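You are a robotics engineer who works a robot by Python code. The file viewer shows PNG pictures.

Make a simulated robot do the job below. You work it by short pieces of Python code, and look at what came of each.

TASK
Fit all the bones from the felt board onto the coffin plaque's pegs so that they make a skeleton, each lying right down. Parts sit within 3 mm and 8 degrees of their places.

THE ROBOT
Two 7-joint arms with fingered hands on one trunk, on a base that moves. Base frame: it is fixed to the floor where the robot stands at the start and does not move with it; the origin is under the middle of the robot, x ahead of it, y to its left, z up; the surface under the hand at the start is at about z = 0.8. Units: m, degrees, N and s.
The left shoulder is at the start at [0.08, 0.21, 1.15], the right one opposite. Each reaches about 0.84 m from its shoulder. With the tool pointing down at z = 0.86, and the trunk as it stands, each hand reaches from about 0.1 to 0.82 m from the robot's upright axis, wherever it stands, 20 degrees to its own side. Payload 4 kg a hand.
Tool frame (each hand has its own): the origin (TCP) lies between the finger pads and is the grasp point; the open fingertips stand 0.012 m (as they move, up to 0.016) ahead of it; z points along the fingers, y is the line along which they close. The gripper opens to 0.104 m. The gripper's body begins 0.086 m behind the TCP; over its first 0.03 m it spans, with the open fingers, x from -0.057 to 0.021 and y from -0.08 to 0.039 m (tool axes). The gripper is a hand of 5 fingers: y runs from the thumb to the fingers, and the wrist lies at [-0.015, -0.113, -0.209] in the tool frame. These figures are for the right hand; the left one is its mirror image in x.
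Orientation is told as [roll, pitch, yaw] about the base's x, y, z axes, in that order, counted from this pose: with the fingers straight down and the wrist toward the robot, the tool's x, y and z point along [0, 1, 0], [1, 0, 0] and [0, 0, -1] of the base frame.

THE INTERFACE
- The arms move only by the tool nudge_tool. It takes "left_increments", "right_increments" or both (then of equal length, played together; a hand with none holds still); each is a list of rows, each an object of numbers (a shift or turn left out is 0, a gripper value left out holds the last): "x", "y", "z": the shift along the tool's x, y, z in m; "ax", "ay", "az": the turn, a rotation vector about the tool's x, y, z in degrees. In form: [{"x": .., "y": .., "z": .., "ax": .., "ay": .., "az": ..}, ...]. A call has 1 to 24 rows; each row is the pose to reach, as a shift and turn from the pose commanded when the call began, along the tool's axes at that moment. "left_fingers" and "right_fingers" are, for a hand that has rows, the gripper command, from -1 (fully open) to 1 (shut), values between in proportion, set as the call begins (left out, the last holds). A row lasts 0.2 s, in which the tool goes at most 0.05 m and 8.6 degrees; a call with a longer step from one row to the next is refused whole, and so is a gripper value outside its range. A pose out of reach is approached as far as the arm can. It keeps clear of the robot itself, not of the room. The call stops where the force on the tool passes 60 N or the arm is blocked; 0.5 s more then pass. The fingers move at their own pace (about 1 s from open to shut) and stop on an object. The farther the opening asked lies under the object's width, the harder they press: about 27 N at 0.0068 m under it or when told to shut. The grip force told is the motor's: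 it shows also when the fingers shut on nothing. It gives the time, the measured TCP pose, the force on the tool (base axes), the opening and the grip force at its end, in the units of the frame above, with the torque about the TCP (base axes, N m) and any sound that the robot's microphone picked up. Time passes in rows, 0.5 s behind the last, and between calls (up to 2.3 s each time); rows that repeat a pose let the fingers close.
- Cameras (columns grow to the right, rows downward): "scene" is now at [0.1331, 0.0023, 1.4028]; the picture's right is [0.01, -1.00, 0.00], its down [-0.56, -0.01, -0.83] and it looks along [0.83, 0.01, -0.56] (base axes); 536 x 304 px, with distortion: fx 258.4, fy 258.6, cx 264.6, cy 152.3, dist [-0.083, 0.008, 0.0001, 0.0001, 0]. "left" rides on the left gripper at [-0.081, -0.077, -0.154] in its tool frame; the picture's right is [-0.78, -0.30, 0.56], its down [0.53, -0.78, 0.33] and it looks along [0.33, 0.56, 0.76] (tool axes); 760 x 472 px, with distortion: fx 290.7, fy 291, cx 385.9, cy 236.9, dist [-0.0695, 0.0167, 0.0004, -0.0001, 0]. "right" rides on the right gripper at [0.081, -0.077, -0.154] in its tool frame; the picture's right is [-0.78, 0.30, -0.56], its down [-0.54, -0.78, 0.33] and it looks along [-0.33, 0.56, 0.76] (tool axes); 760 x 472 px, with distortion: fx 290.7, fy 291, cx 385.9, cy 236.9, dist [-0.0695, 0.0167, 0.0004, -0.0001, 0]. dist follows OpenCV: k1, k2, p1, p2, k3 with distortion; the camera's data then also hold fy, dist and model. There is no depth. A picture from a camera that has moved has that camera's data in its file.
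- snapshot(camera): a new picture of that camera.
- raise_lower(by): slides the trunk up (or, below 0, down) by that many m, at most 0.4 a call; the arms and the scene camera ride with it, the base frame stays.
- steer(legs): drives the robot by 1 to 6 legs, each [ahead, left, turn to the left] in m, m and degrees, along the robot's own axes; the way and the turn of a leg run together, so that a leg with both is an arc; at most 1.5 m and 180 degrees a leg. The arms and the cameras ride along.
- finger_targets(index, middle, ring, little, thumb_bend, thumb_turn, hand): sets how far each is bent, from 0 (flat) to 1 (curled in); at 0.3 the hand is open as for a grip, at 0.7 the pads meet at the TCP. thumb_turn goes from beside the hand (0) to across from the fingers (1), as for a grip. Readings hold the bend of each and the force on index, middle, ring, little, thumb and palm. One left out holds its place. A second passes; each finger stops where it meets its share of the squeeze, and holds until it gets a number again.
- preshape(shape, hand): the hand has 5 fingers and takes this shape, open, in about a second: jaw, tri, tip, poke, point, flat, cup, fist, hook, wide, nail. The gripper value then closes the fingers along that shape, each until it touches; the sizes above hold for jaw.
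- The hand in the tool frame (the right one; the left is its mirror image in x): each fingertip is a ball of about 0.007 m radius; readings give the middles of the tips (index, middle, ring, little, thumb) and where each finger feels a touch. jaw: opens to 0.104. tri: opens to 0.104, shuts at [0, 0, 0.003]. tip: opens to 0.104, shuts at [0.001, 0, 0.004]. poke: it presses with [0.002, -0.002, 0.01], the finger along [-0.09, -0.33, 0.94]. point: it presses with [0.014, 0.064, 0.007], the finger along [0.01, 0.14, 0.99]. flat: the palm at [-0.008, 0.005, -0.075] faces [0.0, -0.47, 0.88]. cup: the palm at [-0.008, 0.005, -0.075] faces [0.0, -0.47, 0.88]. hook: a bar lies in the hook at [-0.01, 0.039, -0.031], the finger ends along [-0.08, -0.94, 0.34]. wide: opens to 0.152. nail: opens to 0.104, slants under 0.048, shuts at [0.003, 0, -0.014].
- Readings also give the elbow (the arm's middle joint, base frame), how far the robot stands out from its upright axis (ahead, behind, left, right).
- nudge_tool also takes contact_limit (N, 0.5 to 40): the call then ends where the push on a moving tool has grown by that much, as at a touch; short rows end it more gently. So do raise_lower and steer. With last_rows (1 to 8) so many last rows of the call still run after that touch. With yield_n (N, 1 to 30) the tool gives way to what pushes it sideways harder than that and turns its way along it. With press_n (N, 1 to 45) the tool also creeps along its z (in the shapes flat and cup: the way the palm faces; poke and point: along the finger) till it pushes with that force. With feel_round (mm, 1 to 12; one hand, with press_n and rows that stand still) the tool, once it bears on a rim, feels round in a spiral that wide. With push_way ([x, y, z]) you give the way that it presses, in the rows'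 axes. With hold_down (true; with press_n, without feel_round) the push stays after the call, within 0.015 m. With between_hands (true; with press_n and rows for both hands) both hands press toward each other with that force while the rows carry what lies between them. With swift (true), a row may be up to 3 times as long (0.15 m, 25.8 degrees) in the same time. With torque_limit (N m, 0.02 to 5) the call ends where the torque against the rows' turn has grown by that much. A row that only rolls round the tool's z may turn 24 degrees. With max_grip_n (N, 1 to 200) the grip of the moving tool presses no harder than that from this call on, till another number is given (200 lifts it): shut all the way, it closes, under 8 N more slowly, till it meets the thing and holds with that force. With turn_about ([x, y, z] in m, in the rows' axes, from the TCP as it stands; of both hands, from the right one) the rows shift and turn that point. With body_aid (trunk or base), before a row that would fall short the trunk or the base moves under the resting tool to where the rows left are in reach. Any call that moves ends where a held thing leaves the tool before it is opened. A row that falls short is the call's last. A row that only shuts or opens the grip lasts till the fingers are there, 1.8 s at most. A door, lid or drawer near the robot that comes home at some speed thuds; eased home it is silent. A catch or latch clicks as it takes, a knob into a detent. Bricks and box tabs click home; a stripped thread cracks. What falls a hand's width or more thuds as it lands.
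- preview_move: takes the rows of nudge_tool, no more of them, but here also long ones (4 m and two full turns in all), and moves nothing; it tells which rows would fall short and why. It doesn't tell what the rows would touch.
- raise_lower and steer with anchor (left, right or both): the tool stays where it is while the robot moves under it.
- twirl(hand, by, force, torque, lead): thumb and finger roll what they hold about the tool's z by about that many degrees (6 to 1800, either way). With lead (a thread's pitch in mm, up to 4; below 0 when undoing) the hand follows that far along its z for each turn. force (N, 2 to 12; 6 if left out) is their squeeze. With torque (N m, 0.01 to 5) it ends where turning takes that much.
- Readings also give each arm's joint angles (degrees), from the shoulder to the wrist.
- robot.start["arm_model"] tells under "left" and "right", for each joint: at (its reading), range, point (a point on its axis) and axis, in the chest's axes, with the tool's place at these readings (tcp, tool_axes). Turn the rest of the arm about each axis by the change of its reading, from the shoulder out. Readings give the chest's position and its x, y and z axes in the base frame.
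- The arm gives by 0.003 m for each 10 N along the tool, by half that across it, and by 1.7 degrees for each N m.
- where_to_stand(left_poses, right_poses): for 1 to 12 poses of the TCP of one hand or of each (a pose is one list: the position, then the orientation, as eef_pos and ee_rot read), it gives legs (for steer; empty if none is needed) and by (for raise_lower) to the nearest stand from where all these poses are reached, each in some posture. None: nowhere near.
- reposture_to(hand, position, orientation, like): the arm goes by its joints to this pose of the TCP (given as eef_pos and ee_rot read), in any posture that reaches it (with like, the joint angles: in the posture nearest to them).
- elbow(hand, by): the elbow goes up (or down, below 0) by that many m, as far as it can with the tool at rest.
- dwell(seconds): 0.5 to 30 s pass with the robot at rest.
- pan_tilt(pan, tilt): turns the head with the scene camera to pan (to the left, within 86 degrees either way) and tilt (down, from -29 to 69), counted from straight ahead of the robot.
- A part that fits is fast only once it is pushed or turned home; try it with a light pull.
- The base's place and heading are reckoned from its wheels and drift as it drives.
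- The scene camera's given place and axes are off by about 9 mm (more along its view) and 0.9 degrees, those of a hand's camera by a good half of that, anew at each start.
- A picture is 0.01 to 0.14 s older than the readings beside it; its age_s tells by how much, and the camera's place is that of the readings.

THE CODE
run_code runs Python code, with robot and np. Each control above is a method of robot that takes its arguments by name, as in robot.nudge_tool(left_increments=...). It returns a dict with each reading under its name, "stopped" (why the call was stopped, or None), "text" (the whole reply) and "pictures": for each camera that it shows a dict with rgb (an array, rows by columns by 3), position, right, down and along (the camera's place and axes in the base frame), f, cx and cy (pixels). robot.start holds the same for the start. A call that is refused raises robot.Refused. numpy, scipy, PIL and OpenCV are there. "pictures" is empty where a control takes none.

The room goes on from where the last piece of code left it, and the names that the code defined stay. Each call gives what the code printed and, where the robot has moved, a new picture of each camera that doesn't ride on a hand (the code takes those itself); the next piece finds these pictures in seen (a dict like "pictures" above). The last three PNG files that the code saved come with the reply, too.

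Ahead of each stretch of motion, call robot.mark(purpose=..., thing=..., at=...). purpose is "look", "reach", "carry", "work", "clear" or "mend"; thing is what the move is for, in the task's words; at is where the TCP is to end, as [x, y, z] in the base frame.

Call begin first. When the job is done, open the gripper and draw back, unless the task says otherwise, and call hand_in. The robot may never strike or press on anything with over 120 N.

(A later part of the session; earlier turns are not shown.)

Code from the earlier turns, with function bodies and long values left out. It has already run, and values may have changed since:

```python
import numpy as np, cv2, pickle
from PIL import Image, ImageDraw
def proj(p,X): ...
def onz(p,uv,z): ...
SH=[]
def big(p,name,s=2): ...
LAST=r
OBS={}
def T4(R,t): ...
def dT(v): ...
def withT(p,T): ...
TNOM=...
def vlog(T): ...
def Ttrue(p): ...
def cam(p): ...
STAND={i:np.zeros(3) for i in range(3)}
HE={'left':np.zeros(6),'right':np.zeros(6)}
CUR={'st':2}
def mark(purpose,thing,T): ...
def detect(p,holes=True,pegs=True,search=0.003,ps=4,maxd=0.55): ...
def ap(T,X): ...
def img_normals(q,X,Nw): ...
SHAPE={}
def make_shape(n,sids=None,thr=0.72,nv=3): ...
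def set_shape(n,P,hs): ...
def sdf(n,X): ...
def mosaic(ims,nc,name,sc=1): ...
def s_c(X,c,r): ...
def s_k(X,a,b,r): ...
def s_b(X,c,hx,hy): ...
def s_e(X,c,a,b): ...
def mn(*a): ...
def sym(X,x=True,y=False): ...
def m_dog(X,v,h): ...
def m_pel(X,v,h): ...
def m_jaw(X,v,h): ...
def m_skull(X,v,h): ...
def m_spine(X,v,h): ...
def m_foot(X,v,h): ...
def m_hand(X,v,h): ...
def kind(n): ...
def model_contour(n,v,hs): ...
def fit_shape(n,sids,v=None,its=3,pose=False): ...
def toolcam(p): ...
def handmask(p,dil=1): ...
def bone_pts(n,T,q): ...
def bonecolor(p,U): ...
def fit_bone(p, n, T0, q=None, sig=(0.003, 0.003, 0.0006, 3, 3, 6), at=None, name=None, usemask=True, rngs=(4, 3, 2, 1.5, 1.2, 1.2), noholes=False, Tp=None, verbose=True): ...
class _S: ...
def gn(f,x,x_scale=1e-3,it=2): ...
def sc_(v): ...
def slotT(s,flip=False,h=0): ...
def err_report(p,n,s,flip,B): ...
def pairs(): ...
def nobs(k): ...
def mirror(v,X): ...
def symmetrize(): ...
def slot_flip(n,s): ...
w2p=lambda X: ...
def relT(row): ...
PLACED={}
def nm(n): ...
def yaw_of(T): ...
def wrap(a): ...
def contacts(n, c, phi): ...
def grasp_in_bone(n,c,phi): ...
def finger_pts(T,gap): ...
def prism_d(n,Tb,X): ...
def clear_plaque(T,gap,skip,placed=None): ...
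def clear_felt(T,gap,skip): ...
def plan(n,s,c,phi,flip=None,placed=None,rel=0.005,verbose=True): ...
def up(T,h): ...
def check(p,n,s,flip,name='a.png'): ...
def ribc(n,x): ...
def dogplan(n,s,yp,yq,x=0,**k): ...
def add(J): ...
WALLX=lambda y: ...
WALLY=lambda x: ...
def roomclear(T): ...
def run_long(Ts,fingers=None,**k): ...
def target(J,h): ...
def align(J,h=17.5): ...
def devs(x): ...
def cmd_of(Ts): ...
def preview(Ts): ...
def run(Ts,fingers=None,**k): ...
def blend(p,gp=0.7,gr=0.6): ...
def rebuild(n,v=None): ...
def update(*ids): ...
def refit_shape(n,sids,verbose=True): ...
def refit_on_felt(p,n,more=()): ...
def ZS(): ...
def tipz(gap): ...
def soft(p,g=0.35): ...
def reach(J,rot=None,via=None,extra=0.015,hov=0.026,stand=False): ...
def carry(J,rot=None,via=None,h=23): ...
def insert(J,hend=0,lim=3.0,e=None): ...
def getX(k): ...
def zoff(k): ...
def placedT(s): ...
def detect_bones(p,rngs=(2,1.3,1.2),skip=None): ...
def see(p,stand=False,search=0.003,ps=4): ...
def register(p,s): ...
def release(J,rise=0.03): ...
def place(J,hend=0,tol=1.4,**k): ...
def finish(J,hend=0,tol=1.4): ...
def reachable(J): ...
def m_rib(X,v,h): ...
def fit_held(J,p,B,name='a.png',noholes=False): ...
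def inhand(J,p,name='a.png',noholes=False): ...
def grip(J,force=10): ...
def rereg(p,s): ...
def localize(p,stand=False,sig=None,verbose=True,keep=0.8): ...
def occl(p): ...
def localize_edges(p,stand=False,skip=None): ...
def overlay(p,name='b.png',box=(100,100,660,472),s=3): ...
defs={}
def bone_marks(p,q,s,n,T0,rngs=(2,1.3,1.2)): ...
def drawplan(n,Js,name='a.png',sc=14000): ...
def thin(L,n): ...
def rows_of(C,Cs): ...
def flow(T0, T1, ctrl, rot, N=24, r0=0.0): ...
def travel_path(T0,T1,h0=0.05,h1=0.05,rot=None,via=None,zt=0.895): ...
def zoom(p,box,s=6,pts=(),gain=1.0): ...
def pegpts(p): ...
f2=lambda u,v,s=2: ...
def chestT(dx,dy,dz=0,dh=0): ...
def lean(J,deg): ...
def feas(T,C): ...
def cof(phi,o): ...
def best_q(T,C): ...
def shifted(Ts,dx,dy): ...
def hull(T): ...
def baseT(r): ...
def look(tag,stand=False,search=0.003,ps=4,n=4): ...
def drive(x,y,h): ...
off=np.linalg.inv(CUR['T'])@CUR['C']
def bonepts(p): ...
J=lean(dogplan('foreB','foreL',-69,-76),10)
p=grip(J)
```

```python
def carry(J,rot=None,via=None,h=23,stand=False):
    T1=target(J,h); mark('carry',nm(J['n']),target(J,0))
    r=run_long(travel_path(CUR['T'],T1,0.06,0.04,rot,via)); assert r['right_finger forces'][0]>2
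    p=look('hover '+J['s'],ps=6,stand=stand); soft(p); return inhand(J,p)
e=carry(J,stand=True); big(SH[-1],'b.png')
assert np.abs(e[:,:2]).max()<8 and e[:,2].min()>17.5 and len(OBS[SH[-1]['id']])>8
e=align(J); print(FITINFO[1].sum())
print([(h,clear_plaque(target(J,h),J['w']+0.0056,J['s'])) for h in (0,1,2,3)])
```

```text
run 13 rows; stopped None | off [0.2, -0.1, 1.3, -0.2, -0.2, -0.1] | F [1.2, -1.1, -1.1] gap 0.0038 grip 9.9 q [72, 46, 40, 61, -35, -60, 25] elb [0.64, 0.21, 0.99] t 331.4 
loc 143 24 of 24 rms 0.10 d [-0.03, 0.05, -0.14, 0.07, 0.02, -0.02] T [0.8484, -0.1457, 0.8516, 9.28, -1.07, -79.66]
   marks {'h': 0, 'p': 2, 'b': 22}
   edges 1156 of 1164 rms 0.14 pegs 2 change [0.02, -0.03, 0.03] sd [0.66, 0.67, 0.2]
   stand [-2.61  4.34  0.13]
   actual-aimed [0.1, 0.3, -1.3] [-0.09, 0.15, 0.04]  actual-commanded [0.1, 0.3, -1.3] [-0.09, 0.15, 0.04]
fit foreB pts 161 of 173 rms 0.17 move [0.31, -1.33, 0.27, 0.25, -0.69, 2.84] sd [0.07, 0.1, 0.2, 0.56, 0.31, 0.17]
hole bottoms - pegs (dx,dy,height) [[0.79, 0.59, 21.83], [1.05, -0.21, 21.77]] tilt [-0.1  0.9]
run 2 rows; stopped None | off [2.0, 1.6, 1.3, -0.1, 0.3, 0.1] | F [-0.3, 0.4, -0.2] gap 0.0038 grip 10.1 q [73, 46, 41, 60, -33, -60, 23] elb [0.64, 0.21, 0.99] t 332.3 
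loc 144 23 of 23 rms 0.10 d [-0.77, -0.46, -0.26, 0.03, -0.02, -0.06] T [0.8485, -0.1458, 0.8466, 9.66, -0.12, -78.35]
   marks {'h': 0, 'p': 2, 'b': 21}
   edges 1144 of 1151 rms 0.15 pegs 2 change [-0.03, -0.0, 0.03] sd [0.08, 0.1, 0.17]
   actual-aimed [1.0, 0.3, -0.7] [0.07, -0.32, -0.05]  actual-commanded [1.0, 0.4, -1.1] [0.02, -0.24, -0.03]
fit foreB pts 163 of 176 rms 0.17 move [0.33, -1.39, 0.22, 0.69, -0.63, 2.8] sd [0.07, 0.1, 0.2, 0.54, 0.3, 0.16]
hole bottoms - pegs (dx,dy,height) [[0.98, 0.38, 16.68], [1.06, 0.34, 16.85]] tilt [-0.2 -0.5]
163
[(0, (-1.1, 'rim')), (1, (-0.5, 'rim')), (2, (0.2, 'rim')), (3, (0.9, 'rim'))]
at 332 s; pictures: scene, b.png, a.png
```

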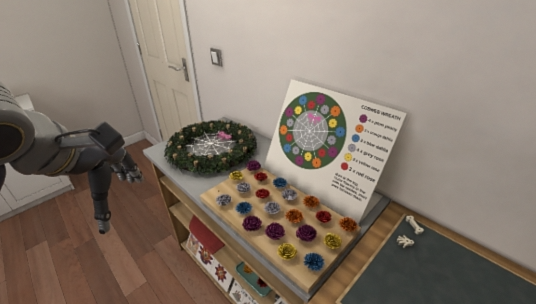

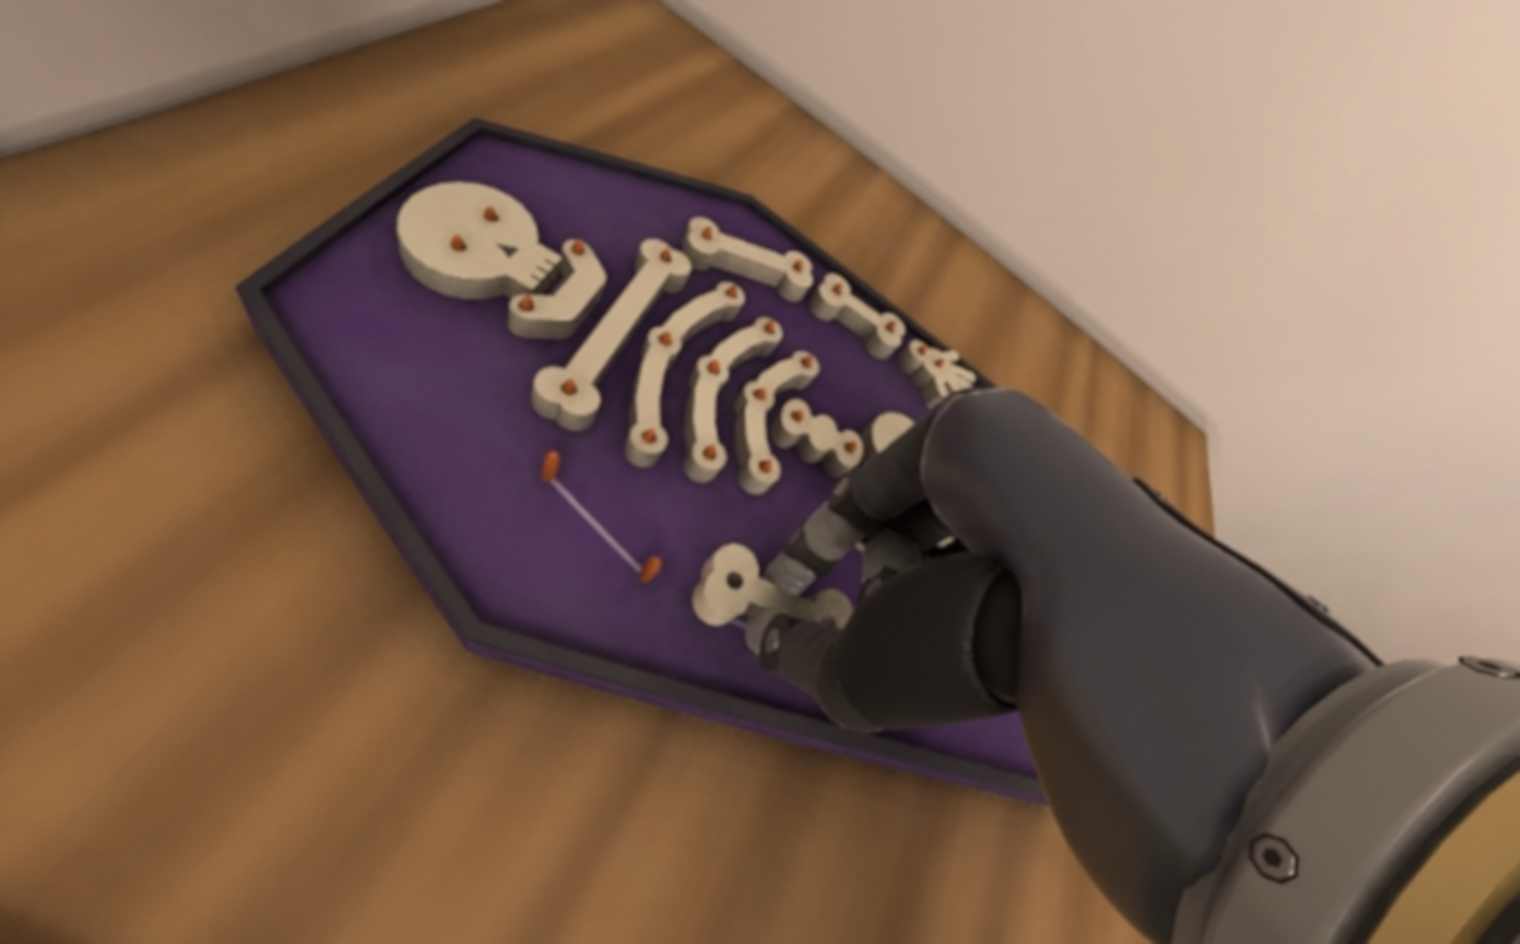

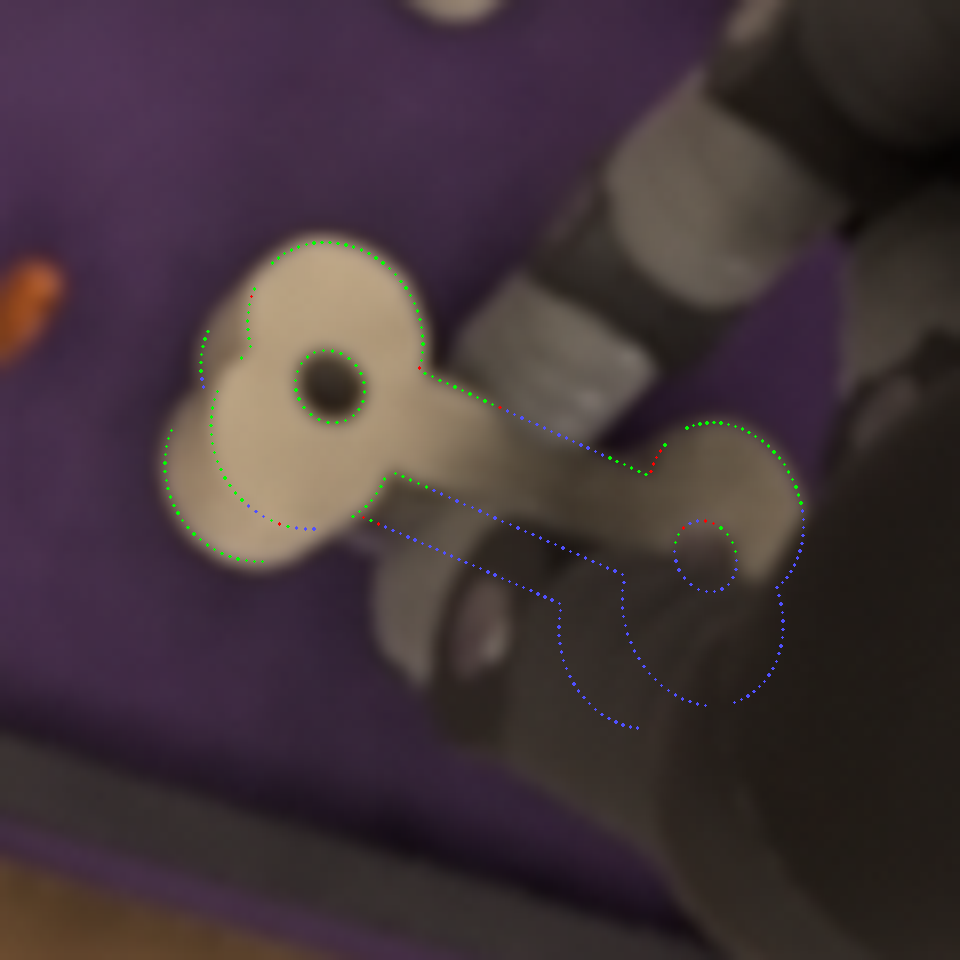

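```python
J['tight']=True
e=insert(J,1.8,e=e); Image.open('a.png').save('b.png')
assert e[:,2].max()<5.3 and np.abs(e[:,:2]).max()<1.3,'not down'
p=release(J)
```

```text
end height 1.8
run 11 rows; stopped None | off [-0.9, 0.4, 0.5, 0.0, -0.2, 0.2] | F [-0.9, 0.6, 0.3] gap 0.0035 grip 10.5 q [73, 45, 40, 58, -33, -57, 24] elb [0.63, 0.21, 0.99] t 334.7 
[9.2, 0.0, 0.1, 0.0, 9.2, 0.1]
loc 145 25 of 25 rms 0.11 d [0.71, 0.33, -0.17, 0.1, 0.01, -0.1] T [0.848, -0.146, 0.8314, 9.27, -0.44, -78.34]
   marks {'h': 0, 'p': 2, 'b': 23}
   edges 1288 of 1300 rms 0.16 pegs 2 change [-0.02, -0.0, 0.07] sd [0.06, 0.09, 0.15]
   actual-aimed [0.5, 0.1, -0.3] [0.08, 0.15, -0.09]  actual-commanded [1.0, 0.3, -0.9] [0.07, 0.06, -0.09]
fit foreB pts 141 of 149 rms 0.18 move [0.28, -1.34, 0.15, 0.83, -0.43, 2.65] sd [0.07, 0.1, 0.2, 0.48, 0.32, 0.16]
hole bottoms - pegs (dx,dy,height) [[0.34, 0.23, 1.52], [0.44, 0.11, 1.32]] tilt [ 0.4 -0.2]
pinch middle off by 0.4
run 5 rows; stopped None | off [-0.7, 0.4, -0.6, -0.0, -0.1, 0.2] | F [0.0, -1.0, 0.3] gap 0.011 grip 0.0 q [72, 47, 40, 62, -33, -62, 22] elb [0.64, 0.21, 1.0] t 337.0 
loc 146 21 of 21 rms 0.11 d [0.17, 0.16, 0.52, 0.03, -0.06, 0.03] T [0.8477, -0.1465, 0.861, 9.19, -0.47, -78.4]
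   marks {'h': 0, 'p': 2, 'b': 19}
   edges 1033 of 1040 rms 0.15 pegs 2 change [-0.06, 0.05, 0.03] sd [0.1, 0.11, 0.19]
   actual-aimed [-0.2, -0.6, -0.4] [0.03, 0.12, -0.08]  actual-commanded [0.3, -0.4, -0.9] [0.06, 0.12, -0.12]
fit foreB pts 165 of 167 rms 0.14 move [0.09, 0.59, 0.13, -0.78, -0.17, 0.16] sd [0.11, 0.15, 0.39, 0.42, 0.4, 0.18]
hole bottoms - pegs (dx,dy,height) [[-0.01, 0.39, 0.08], [0.03, 0.5, 0.18]] tilt [-0.4  0.7]
at 337 s; pictures: scene, b.png, a.png
```

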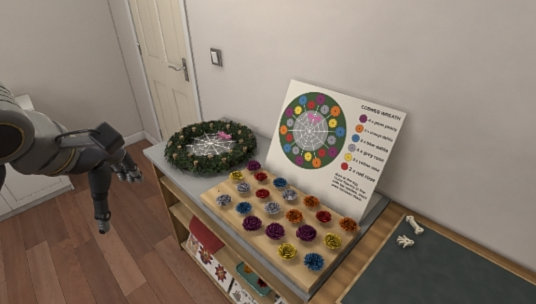

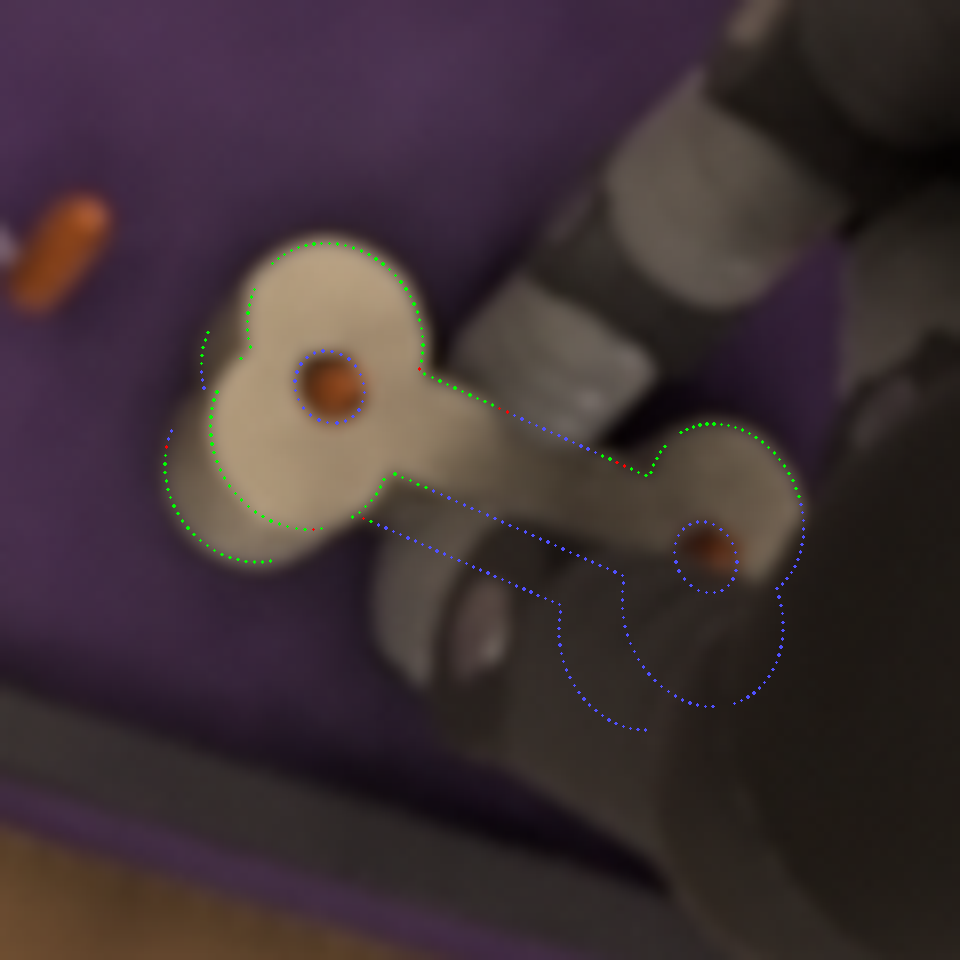

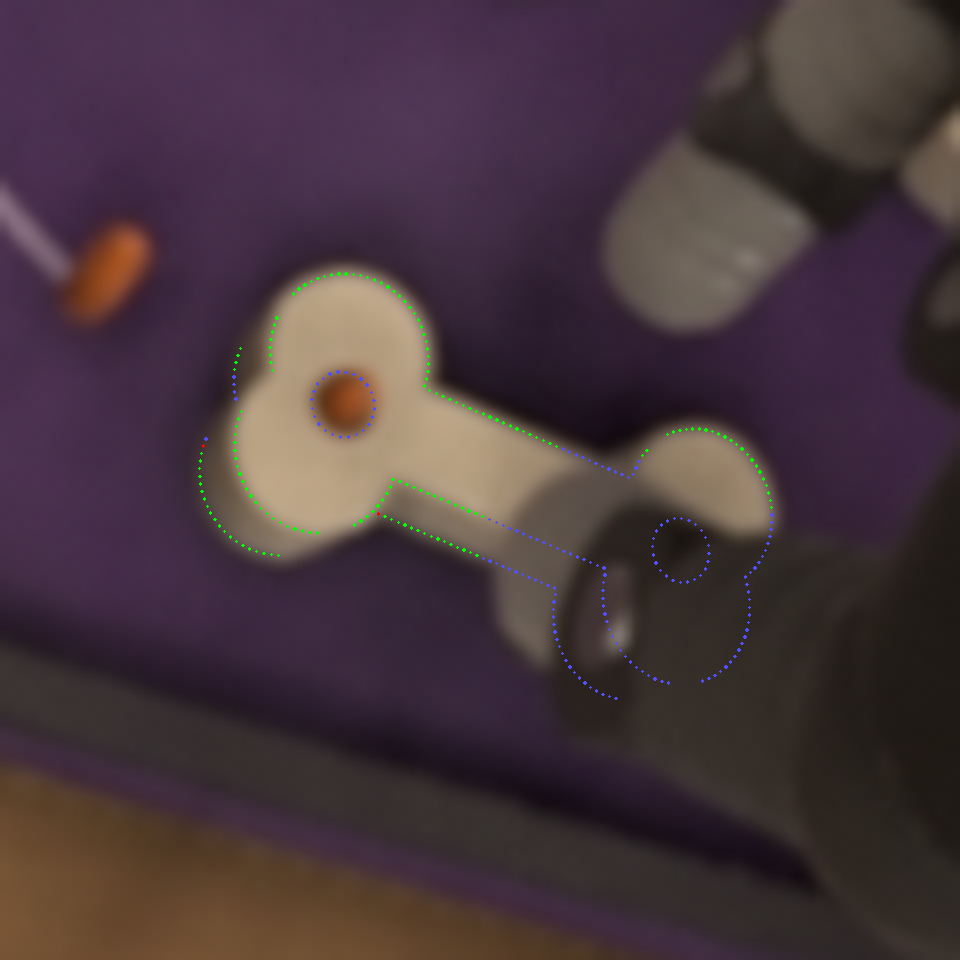

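```python
HP=np.array([[0.081,-0.077,-0.154],[-0.015,-0.113,-0.209],[-0.015,-0.07,-0.15],[-0.015,0.02,-0.08],[0,0.045,-0.03],[-0.04,0.0,-0.06],[0,-0.05,-0.05]]); HR=np.array([0.035,0.06,0.045,0.04,0.02,0.025,0.03])
def posterclear(T): return float((0.687-ap(T,HP)[:,1]-HR).min())
J=lean(dogplan('humB','humL',-32,-100),18); reachable(J)
Ts=travel_path(CUR['T'],up(J['Tp'],0.026),0.03,0.03); print(len(Ts),min(posterclear(T) for T in Ts),min(roomclear(T) for T in Ts),posterclear(J['Tp']),roomclear(J['Tp']))
assert min(posterclear(T) for T in Ts)>0.025
p=reach(J); print(FITINFO[1].sum(),len(FITINFO[0])); big(p,'b.png')
```

```text
humB -> humL w 10.8 contact angles [0.0, -0.0] pick [1.035 0.555] -32 place [ 0.913 -0.144] -99 felt (45.3, 'handB') plaque (6.5, 'rib1') hmin 0 com off [ 0.7 -0.6]
    humB room 0.016 | every row is in reach
19 0.032176711025276666 0.016218918225670027 0.03217671102527678 0.016218918225670027
run 19 rows; stopped None | off [0.3, -0.1, -2.2, -0.0, 0.0, 0.0] | F [1.3, 1.3, 1.2] gap 0.0217 grip 0.0 q [12, 52, 18, 42, -39, -60, 68] elb [0.62, 0.42, 1.01] t 341.7 
loc 147 3 of 3 rms 0.10 d [0.9, 1.16, -0.35, 0.04, -0.02, -0.09] T [1.0351, 0.5547, 0.8498, 18.06, 0.11, -31.86]
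   marks {'h': 3, 'p': 0, 'b': 0}
   actual-aimed [1.2, 0.6, 2.3] [0.11, 0.07, 0.11]  actual-commanded [1.2, 0.6, 2.3] [0.11, 0.07, 0.11]
shape humB [0.9, 4.42, 7.74, 5.46] hole r 3.00 shift [-0.03, -0.04] 0.01
fit humB pts 223 of 229 rms 0.13 move [-0.01, 0.03, -0.12, 0.71, -0.27, -0.11] sd [0.05, 0.13, 0.33, 0.39, 0.55, 0.2]
223 375
at 342 s; pictures: scene, a.png, b.png
```

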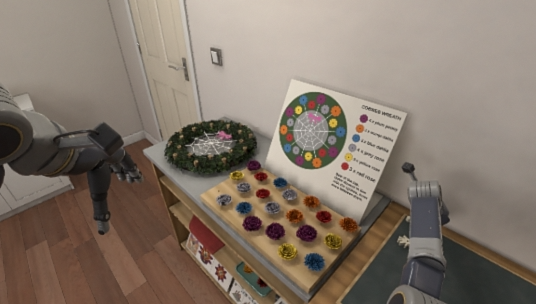

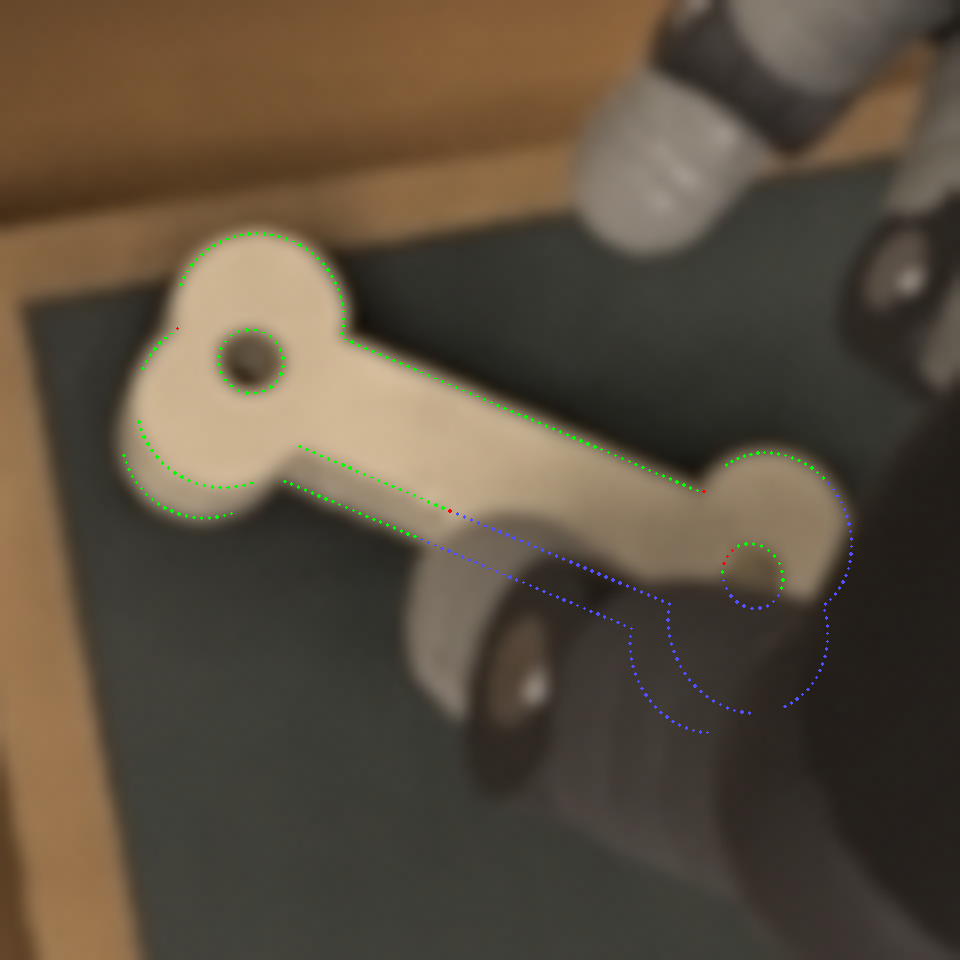

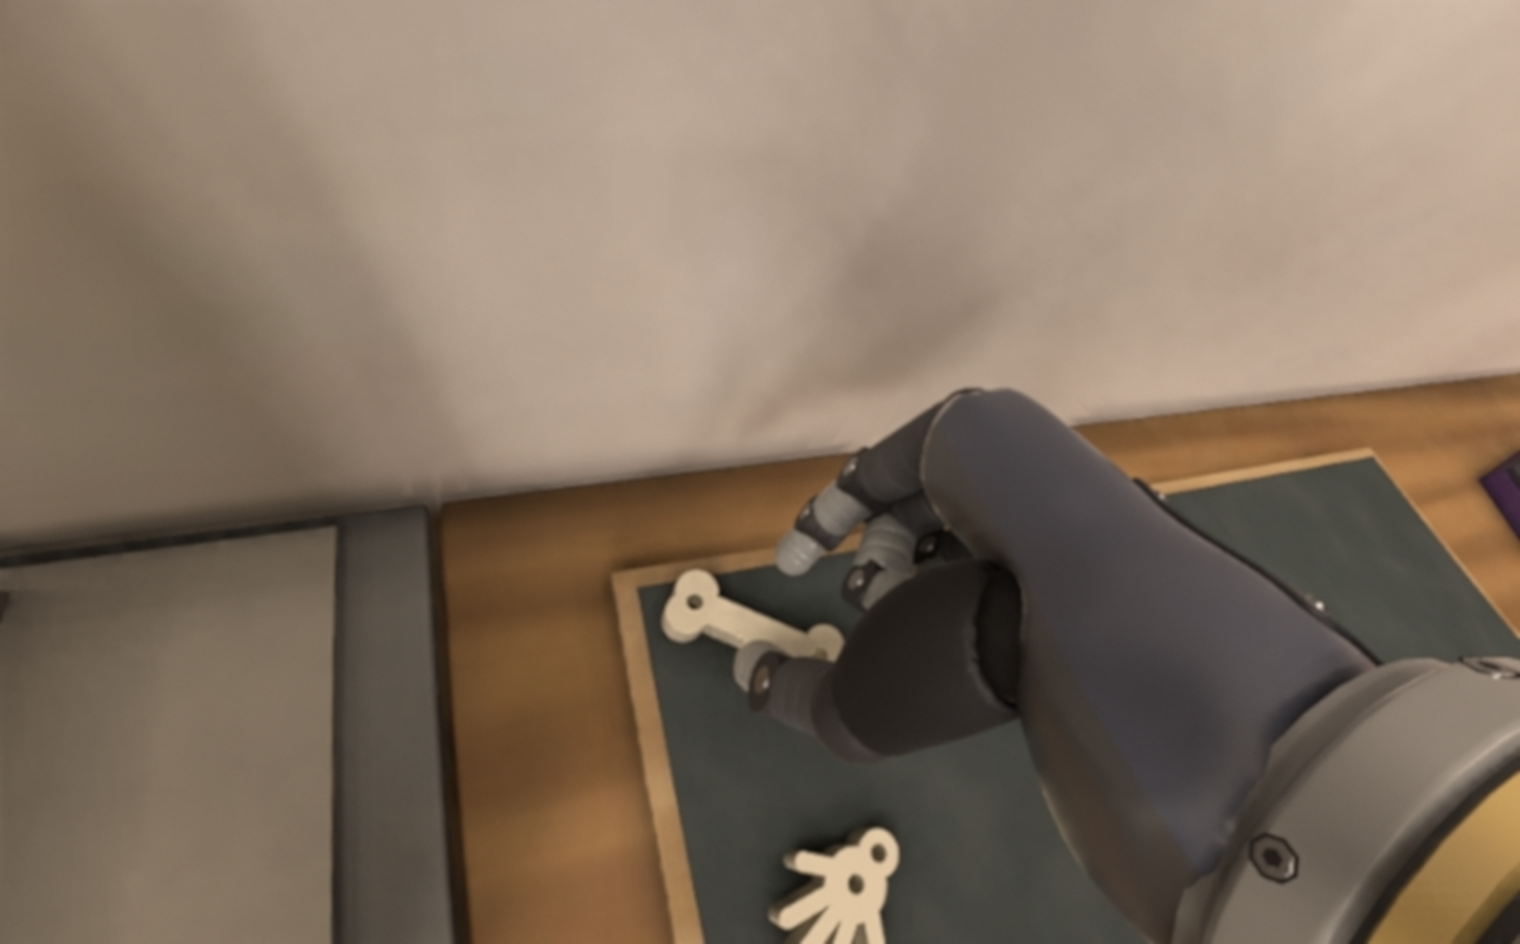

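```python
q=cam(p); W=[onz(q,f2(*u),0.8) for u in ((450,501),(800,459),(1100,423))]; print(np.round(W,3))
assert min(np.ravel(w)[0] for w in W)>1.10
p=grip(J)
```

```text
[[1.106 0.662 0.8  ]
 [1.116 0.51  0.8  ]
 [1.13  0.298 0.8  ]]
run 5 rows; stopped None | off [-0.4, -0.8, -0.6, -0.0, 0.0, 0.1] | F [-0.7, -0.5, 1.5] gap 0.0231 grip 0.1 q [12, 51, 18, 38, -40, -56, 71] elb [0.62, 0.42, 1.01] t 343.3 
loc 148 3 of 3 rms 0.08 d [1.11, 0.86, -0.39, 0.05, -0.03, -0.07] T [1.0345, 0.554, 0.8218, 18.08, 0.1, -31.9]
   marks {'h': 3, 'p': 0, 'b': 0}
   actual-aimed [0.6, 0.1, 0.8] [0.12, 0.04, -0.07]  actual-commanded [0.8, 0.3, 1.3] [0.17, 0.07, -0.02]
run 3 rows; stopped None | off [-0.8, -1.2, 0.0, -0.1, -0.1, 0.1] | F [-0.2, -0.1, 1.8] gap 0.005 grip 4.4 q [12, 51, 18, 38, -40, -56, 71] elb [0.62, 0.42, 1.01] t 345.0 
[4.9, 0.1, 0.0, 0.0, 6.4, 0.0] [0.001, 0.0108, 0.0036] [-0.0002, -0.0108, 0.0038] [[0.0009, 0.0066, 0.0041], None, None, None, [-0.0008, -0.0066, 0.0049]]
fit humB pts 190 of 194 rms 0.15 move [0.43, 1.91, -0.18, -0.34, 0.37, 0.37] sd [0.04, 0.09, 0.2, 0.37, 0.5, 0.21]
at 345 s; pictures: scene, a.png
```

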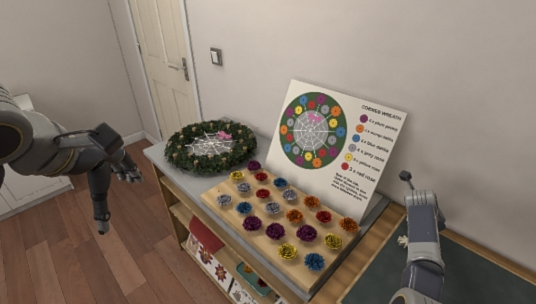

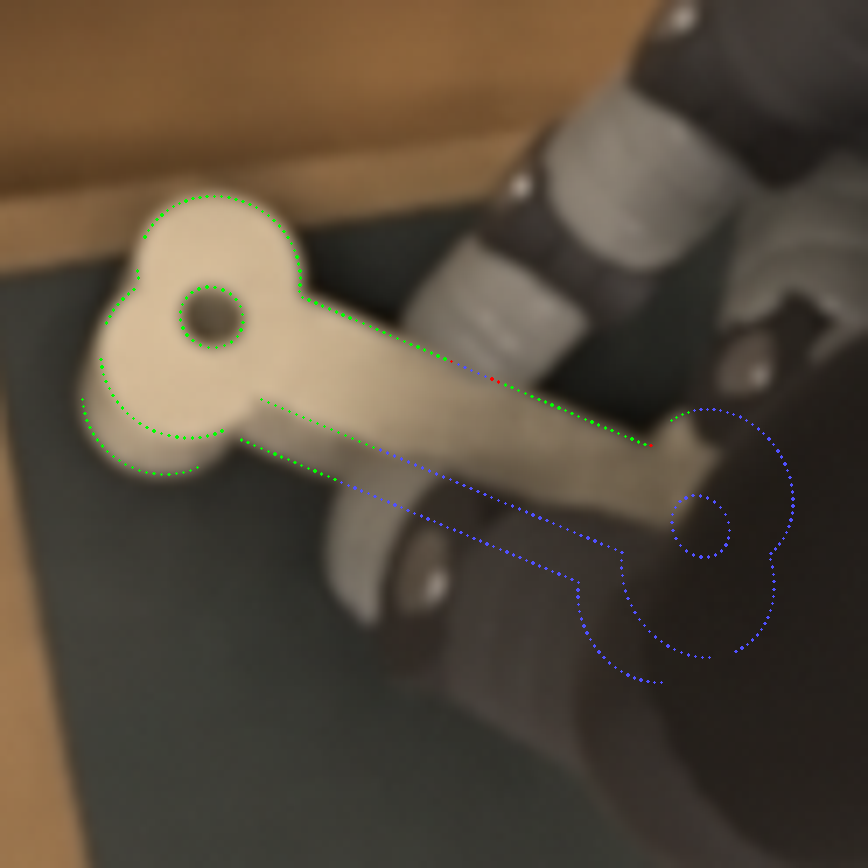

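```python
Ts=travel_path(CUR['T'],target(J,23),0.06,0.04); print(len(Ts),min(posterclear(T) for T in Ts),min(roomclear(T) for T in Ts)); assert min(posterclear(T) for T in Ts)>0.025
e=carry(J); big(SH[-1],'b.png')
assert np.abs(e[:,:2]).max()<8 and e[:,2].min()>17.5
e=align(J); print(FITINFO[1].sum(),LAST['right_finger forces'])
print([(h,clear_plaque(target(J,h),J['w']+0.0056,J['s'])) for h in (0,1,2,3)])
```

```text
19 0.03433728757960233 0.016181880242262876
run 19 rows; stopped None | off [1.3, -0.0, -1.2, 0.2, 0.1, -0.0] | F [-0.2, 0.1, -0.1] gap 0.0061 grip 4.4 q [70, 54, 38, 45, -53, -57, 64] elb [0.66, 0.21, 1.02] t 349.9 
loc 150 19 of 19 rms 0.13 d [0.64, -0.16, 0.67, -0.01, -0.01, 0.0] T [0.9149, -0.1421, 0.8548, 17.83, -0.14, -99.94]
   marks {'h': 0, 'p': 0, 'b': 19}
   edges 906 of 912 rms 0.16 pegs 0 change [0.0, -0.06, -0.02] sd [0.11, 0.11, 0.18]
   actual-aimed [1.8, -0.1, 0.8] [0.06, -0.13, -0.0]  actual-commanded [1.8, -0.1, 0.8] [0.06, -0.13, -0.0]
fit humB pts 196 of 202 rms 0.17 move [-0.01, 1.47, -0.05, -1.77, 0.16, -0.98] sd [0.04, 0.09, 0.2, 0.36, 0.48, 0.21]
hole bottoms - pegs (dx,dy,height) [[2.3, -0.14, 23.88], [2.33, 1.06, 23.97]] tilt [-0.2 -1.5]
run 2 rows; stopped None | off [0.4, -0.7, -1.0, -0.1, 0.1, 0.0] | F [-0.3, 1.0, -0.2] gap 0.0061 grip 4.4 q [70, 53, 38, 46, -52, -56, 64] elb [0.66, 0.21, 1.01] t 350.7 
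loc 151 19 of 19 rms 0.13 d [-0.22, -0.21, 0.97, 0.11, -0.04, -0.01] T [0.9134, -0.1415, 0.8487, 17.96, -1.67, -98.62]
   marks {'h': 0, 'p': 0, 'b': 19}
   edges 912 of 919 rms 0.16 pegs 0 change [0.02, -0.05, -0.04] sd [0.1, 0.11, 0.18]
   actual-aimed [0.8, 0.8, 0.4] [-0.01, -0.04, -0.04]  actual-commanded [1.3, 0.8, 0.6] [0.02, -0.11, -0.04]
fit humB pts 185 of 196 rms 0.18 move [-0.03, 1.48, -0.06, -1.85, 0.23, -0.94] sd [0.04, 0.09, 0.2, 0.42, 0.49, 0.21]
hole bottoms - pegs (dx,dy,height) [[0.95, 0.77, 17.91], [0.76, 0.8, 17.82]] tilt [-0.1 -0.1]
185 [4.4, 0.0, 0.0, 0.0, 4.3, 0.0]
[(0, (8.6, 'rib1')), (1, (8.9, 'rib1')), (2, (9.2, 'rib1')), (3, (9.5, 'rib1'))]
at 351 s; pictures: scene, b.png, a.png
```

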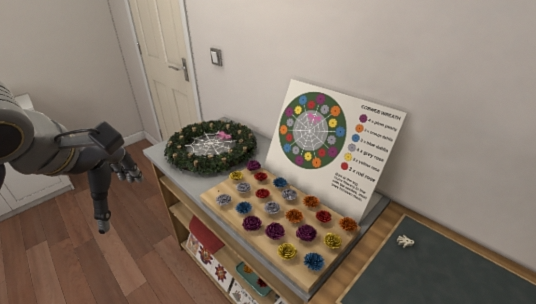

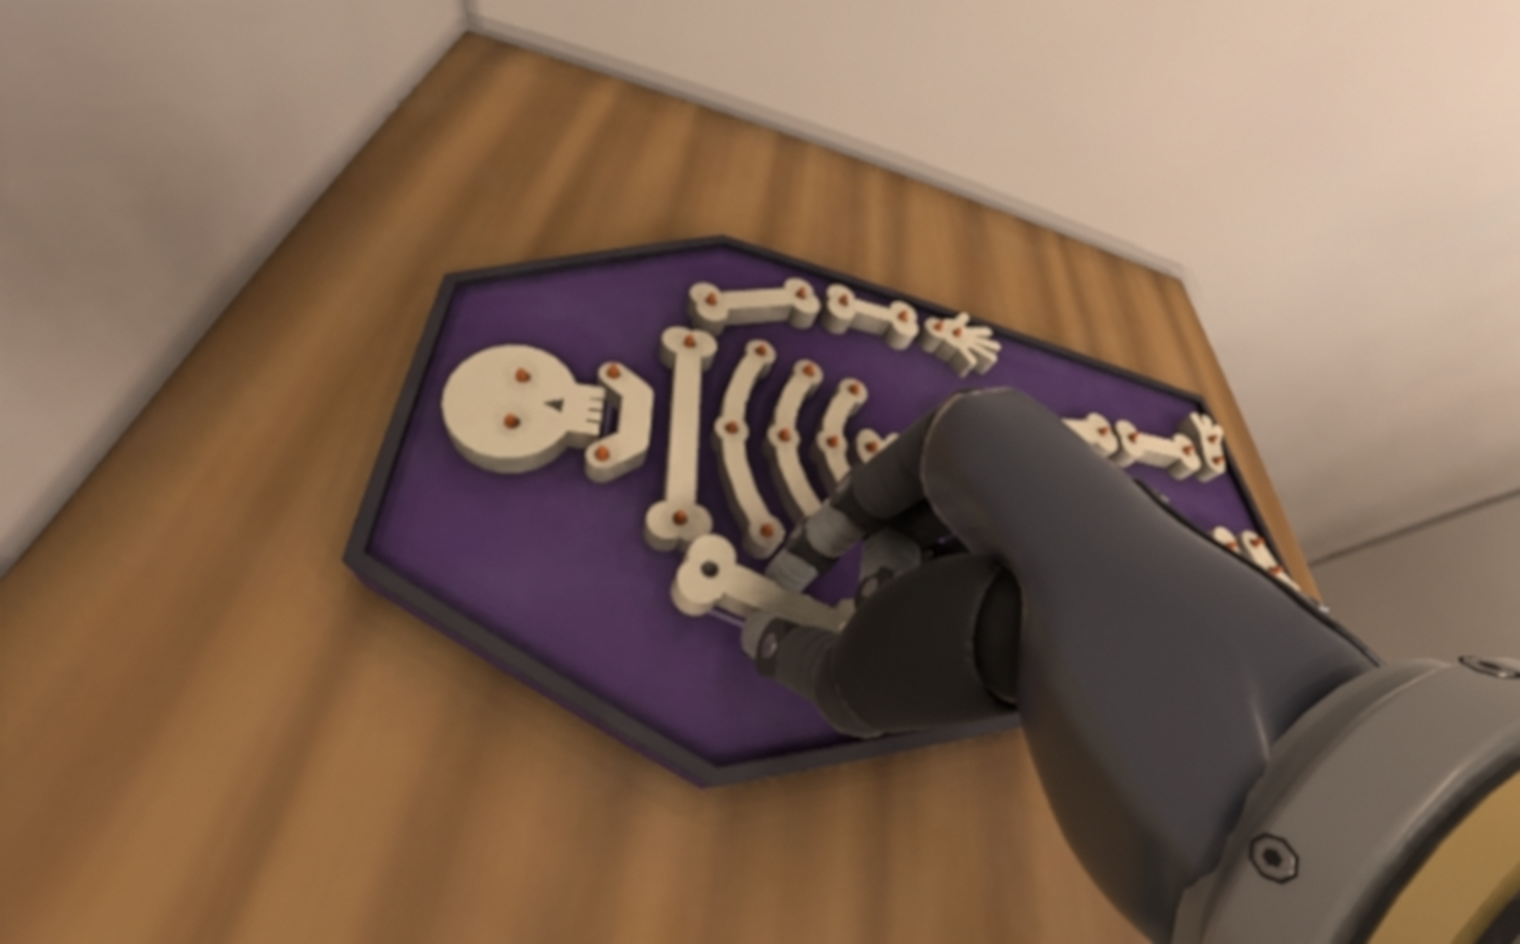

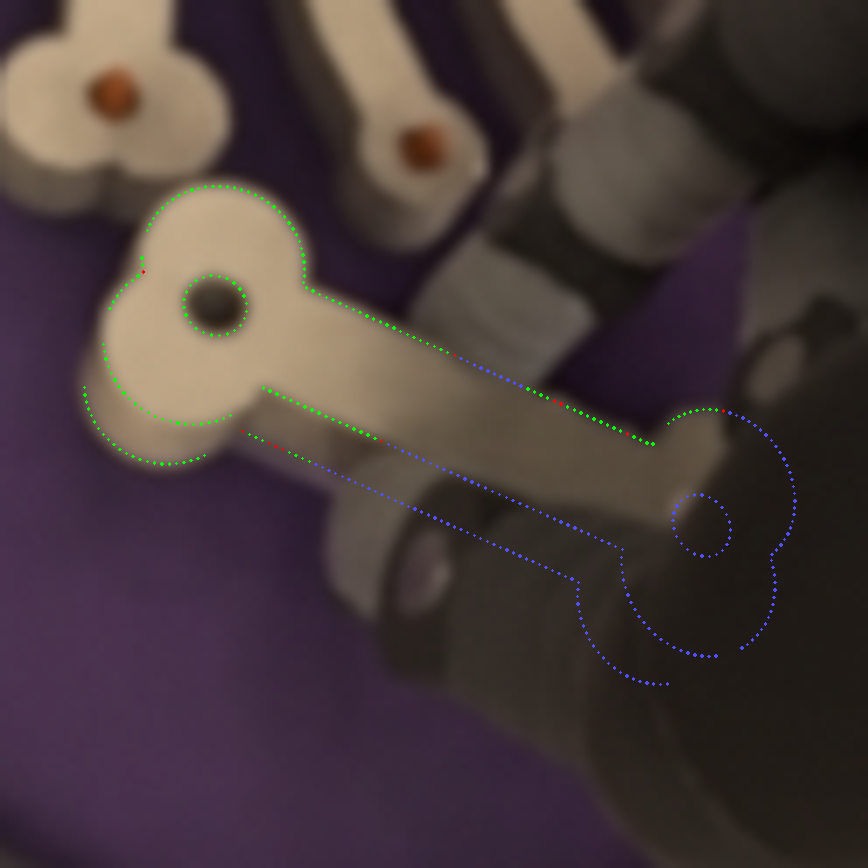

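```python
e=insert(J,0,e=e); Image.open('a.png').save('b.png')
assert e[:,2].max()<3.5 and np.abs(e[:,:2]).max()<1.3,'not down'
p=release(J)
```

```text
end height 0.2
run 12 rows; stopped None | off [-0.1, 0.4, -0.7, 0.0, 0.2, 0.1] | F [0.8, 0.2, 0.0] gap 0.0056 grip 4.6 q [70, 52, 38, 43, -53, -53, 66] elb [0.66, 0.21, 1.01] t 353.4 
[4.3, 0.1, 0.0, 0.0, 5.4, 0.1]
loc 152 18 of 18 rms 0.11 d [-0.0, -0.11, 0.55, 0.11, -0.05, -0.03] T [0.912, -0.1425, 0.8306, 17.94, -1.59, -98.63]
   marks {'h': 0, 'p': 0, 'b': 18}
   edges 954 of 958 rms 0.15 pegs 0 change [0.03, -0.02, 0.03] sd [0.08, 0.1, 0.16]
   actual-aimed [-0.5, -0.4, -0.4] [0.14, -0.12, -0.02]  actual-commanded [0.3, 0.0, -0.1] [0.16, -0.19, -0.04]
fit humB pts 165 of 169 rms 0.15 move [0.06, 1.44, -0.09, -2.01, 0.29, -0.34] sd [0.04, 0.09, 0.2, 0.38, 0.51, 0.22]
hole bottoms - pegs (dx,dy,height) [[-0.42, 0.0, -0.19], [-0.68, -0.47, -0.33]] tilt [-0.2 -0.3]
pinch middle off by 0.9
run 5 rows; stopped None | off [-1.1, 1.0, -0.4, -0.0, 0.1, 0.0] | F [1.0, 0.2, -0.1] gap 0.0169 grip 0.2 q [69, 53, 38, 48, -52, -57, 62] elb [0.66, 0.21, 1.02] t 355.5 
loc 153 15 of 15 rms 0.11 d [0.19, -0.5, -0.02, 0.05, -0.04, 0.02] T [0.9116, -0.1425, 0.8605, 17.91, -1.59, -98.63]
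   marks {'h': 0, 'p': 0, 'b': 15}
   edges 804 of 809 rms 0.15 pegs 0 change [0.0, -0.02, 0.07] sd [0.12, 0.12, 0.19]
   actual-aimed [-0.6, -0.1, -0.3] [0.05, -0.03, -0.0]  actual-commanded [-0.3, -0.0, -0.3] [0.12, -0.13, -0.02]
fit humB pts 199 of 201 rms 0.13 move [0.2, 0.64, -1.03, 0.42, -0.25, -0.14] sd [0.05, 0.15, 0.36, 0.38, 0.58, 0.24]
hole bottoms - pegs (dx,dy,height) [[-0.28, -0.75, -1.14], [-0.45, -0.6, -0.92]] tilt [0.3 0.4]
at 356 s; pictures: scene, b.png, a.png
```

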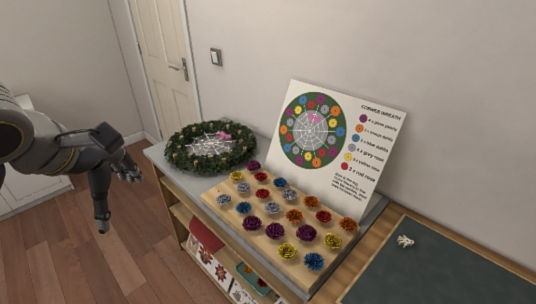

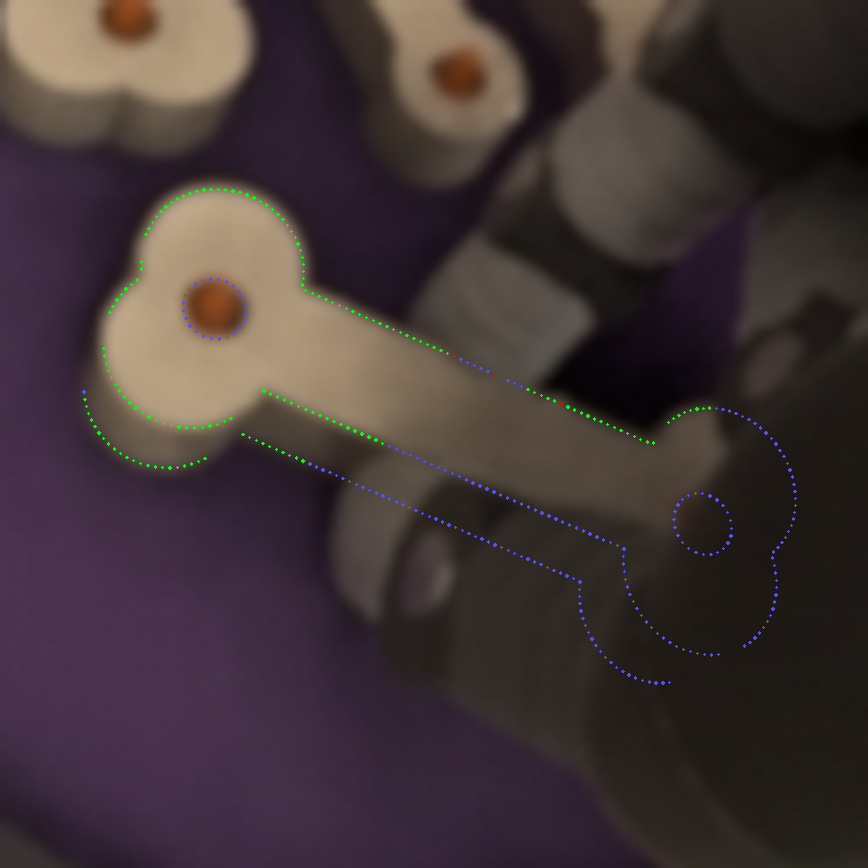

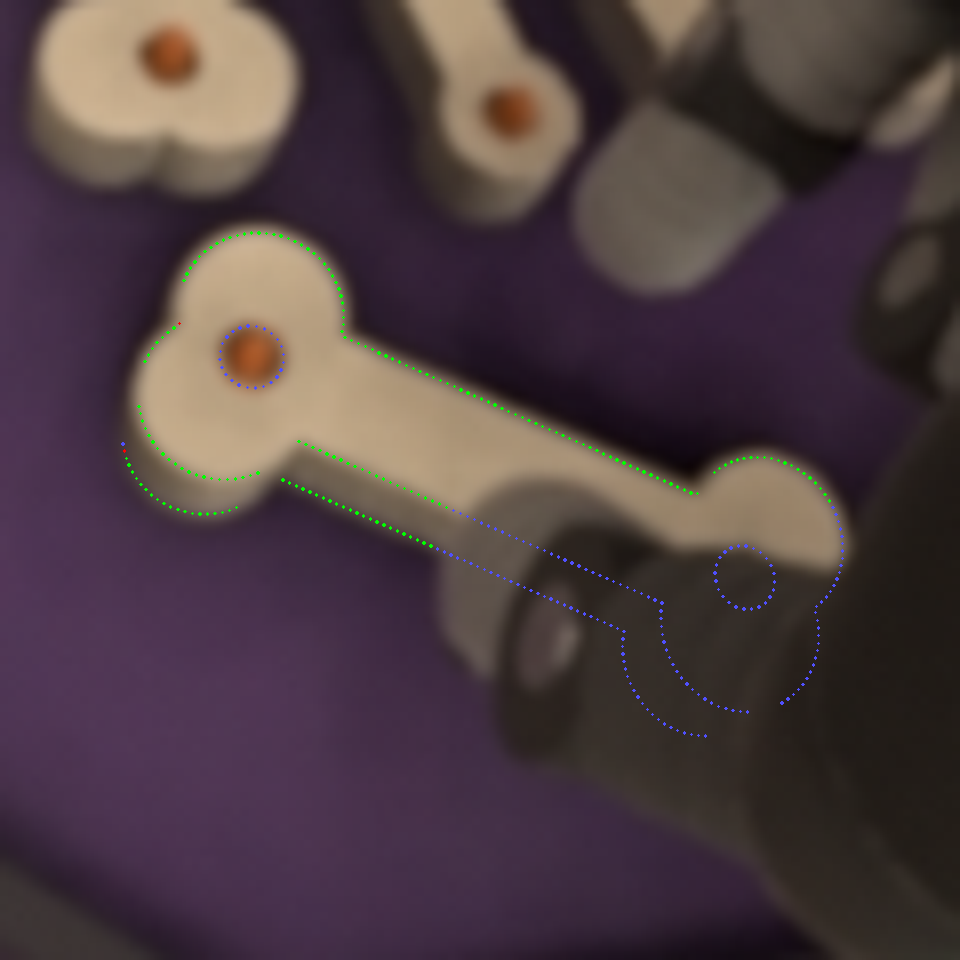

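```python
Jc=plan('handB','handL',(-0.005,0),-90); Jd=plan('handB','handL',cof(-129,0.0015),-129)
p0=SH[-1]; M=occl(SH[150]); ims=[]
for K in (Jc,Jd):
    print([(h,clear_plaque(up(K['Tq'],h/1000),K['w']+0.0056,'handL')) for h in (0,1,2,3,4)])
    q=withT(p0,up(K['Tq'],0.0175)@TNOM['right']@dT(HE['right'])); im=np.full((472,760,3),255,np.uint8)
    for s,(n,_) in PLACED.items():
        U=proj(q,ap(placedT(s),np.c_[SHAPE[n]['P'],0*SHAPE[n]['P'][:,0]]))
        if np.abs(U).max()<1500: cv2.fillPoly(im,[np.round(U).astype(np.int32)],(200,170,100))
    Tb=up(K['Tq'],0.0175)@np.linalg.inv(K['G']); cv2.fillPoly(im,[np.round(proj(q,ap(Tb,np.c_[SHAPE['handB']['P'],0*SHAPE['handB']['P'][:,0]]))).astype(np.int32)],(255,0,0))
    im[handmask(SH[150])]//=3; ims.append(im)
Image.fromarray(np.vstack(ims)).save('a.png')
C3=T4(np.array(LAST['chest axes']).T,LAST['chest position']); print(LAST['robot x, y, heading'],LAST['chest position'])
```

```text
handB -> handL w 14.0 contact angles [-12.2, -15.5] pick [0.955 0.532] 31 place [ 0.81  -0.157] 106 felt (99, '') plaque (-1.0, 'rim') hmin 2 com off [16.  -0.6]
handB -> handL w 29.3 contact angles [7.6, -3.2] pick [0.946 0.543] -8 place [ 0.797 -0.164] 67 felt (99, '') plaque (-0.9, 'rim') hmin 2 com off [2.5 0.8]
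[(0, (-1.1, 'rim')), (1, (-0.3, 'rim')), (2, (0.6, 'rim')), (3, (1.5, 'rim')), (4, (2.4, 'rim'))]
[(0, (-1.1, 'rim')), (1, (-0.3, 'rim')), (2, (0.6, 'rim')), (3, (1.5, 'rim')), (4, (2.4, 'rim'))]
[0.2333, 0.3685, 47.3] [0.2366, 0.369, 1.2088]
at 356 s; pictures: a.png
```

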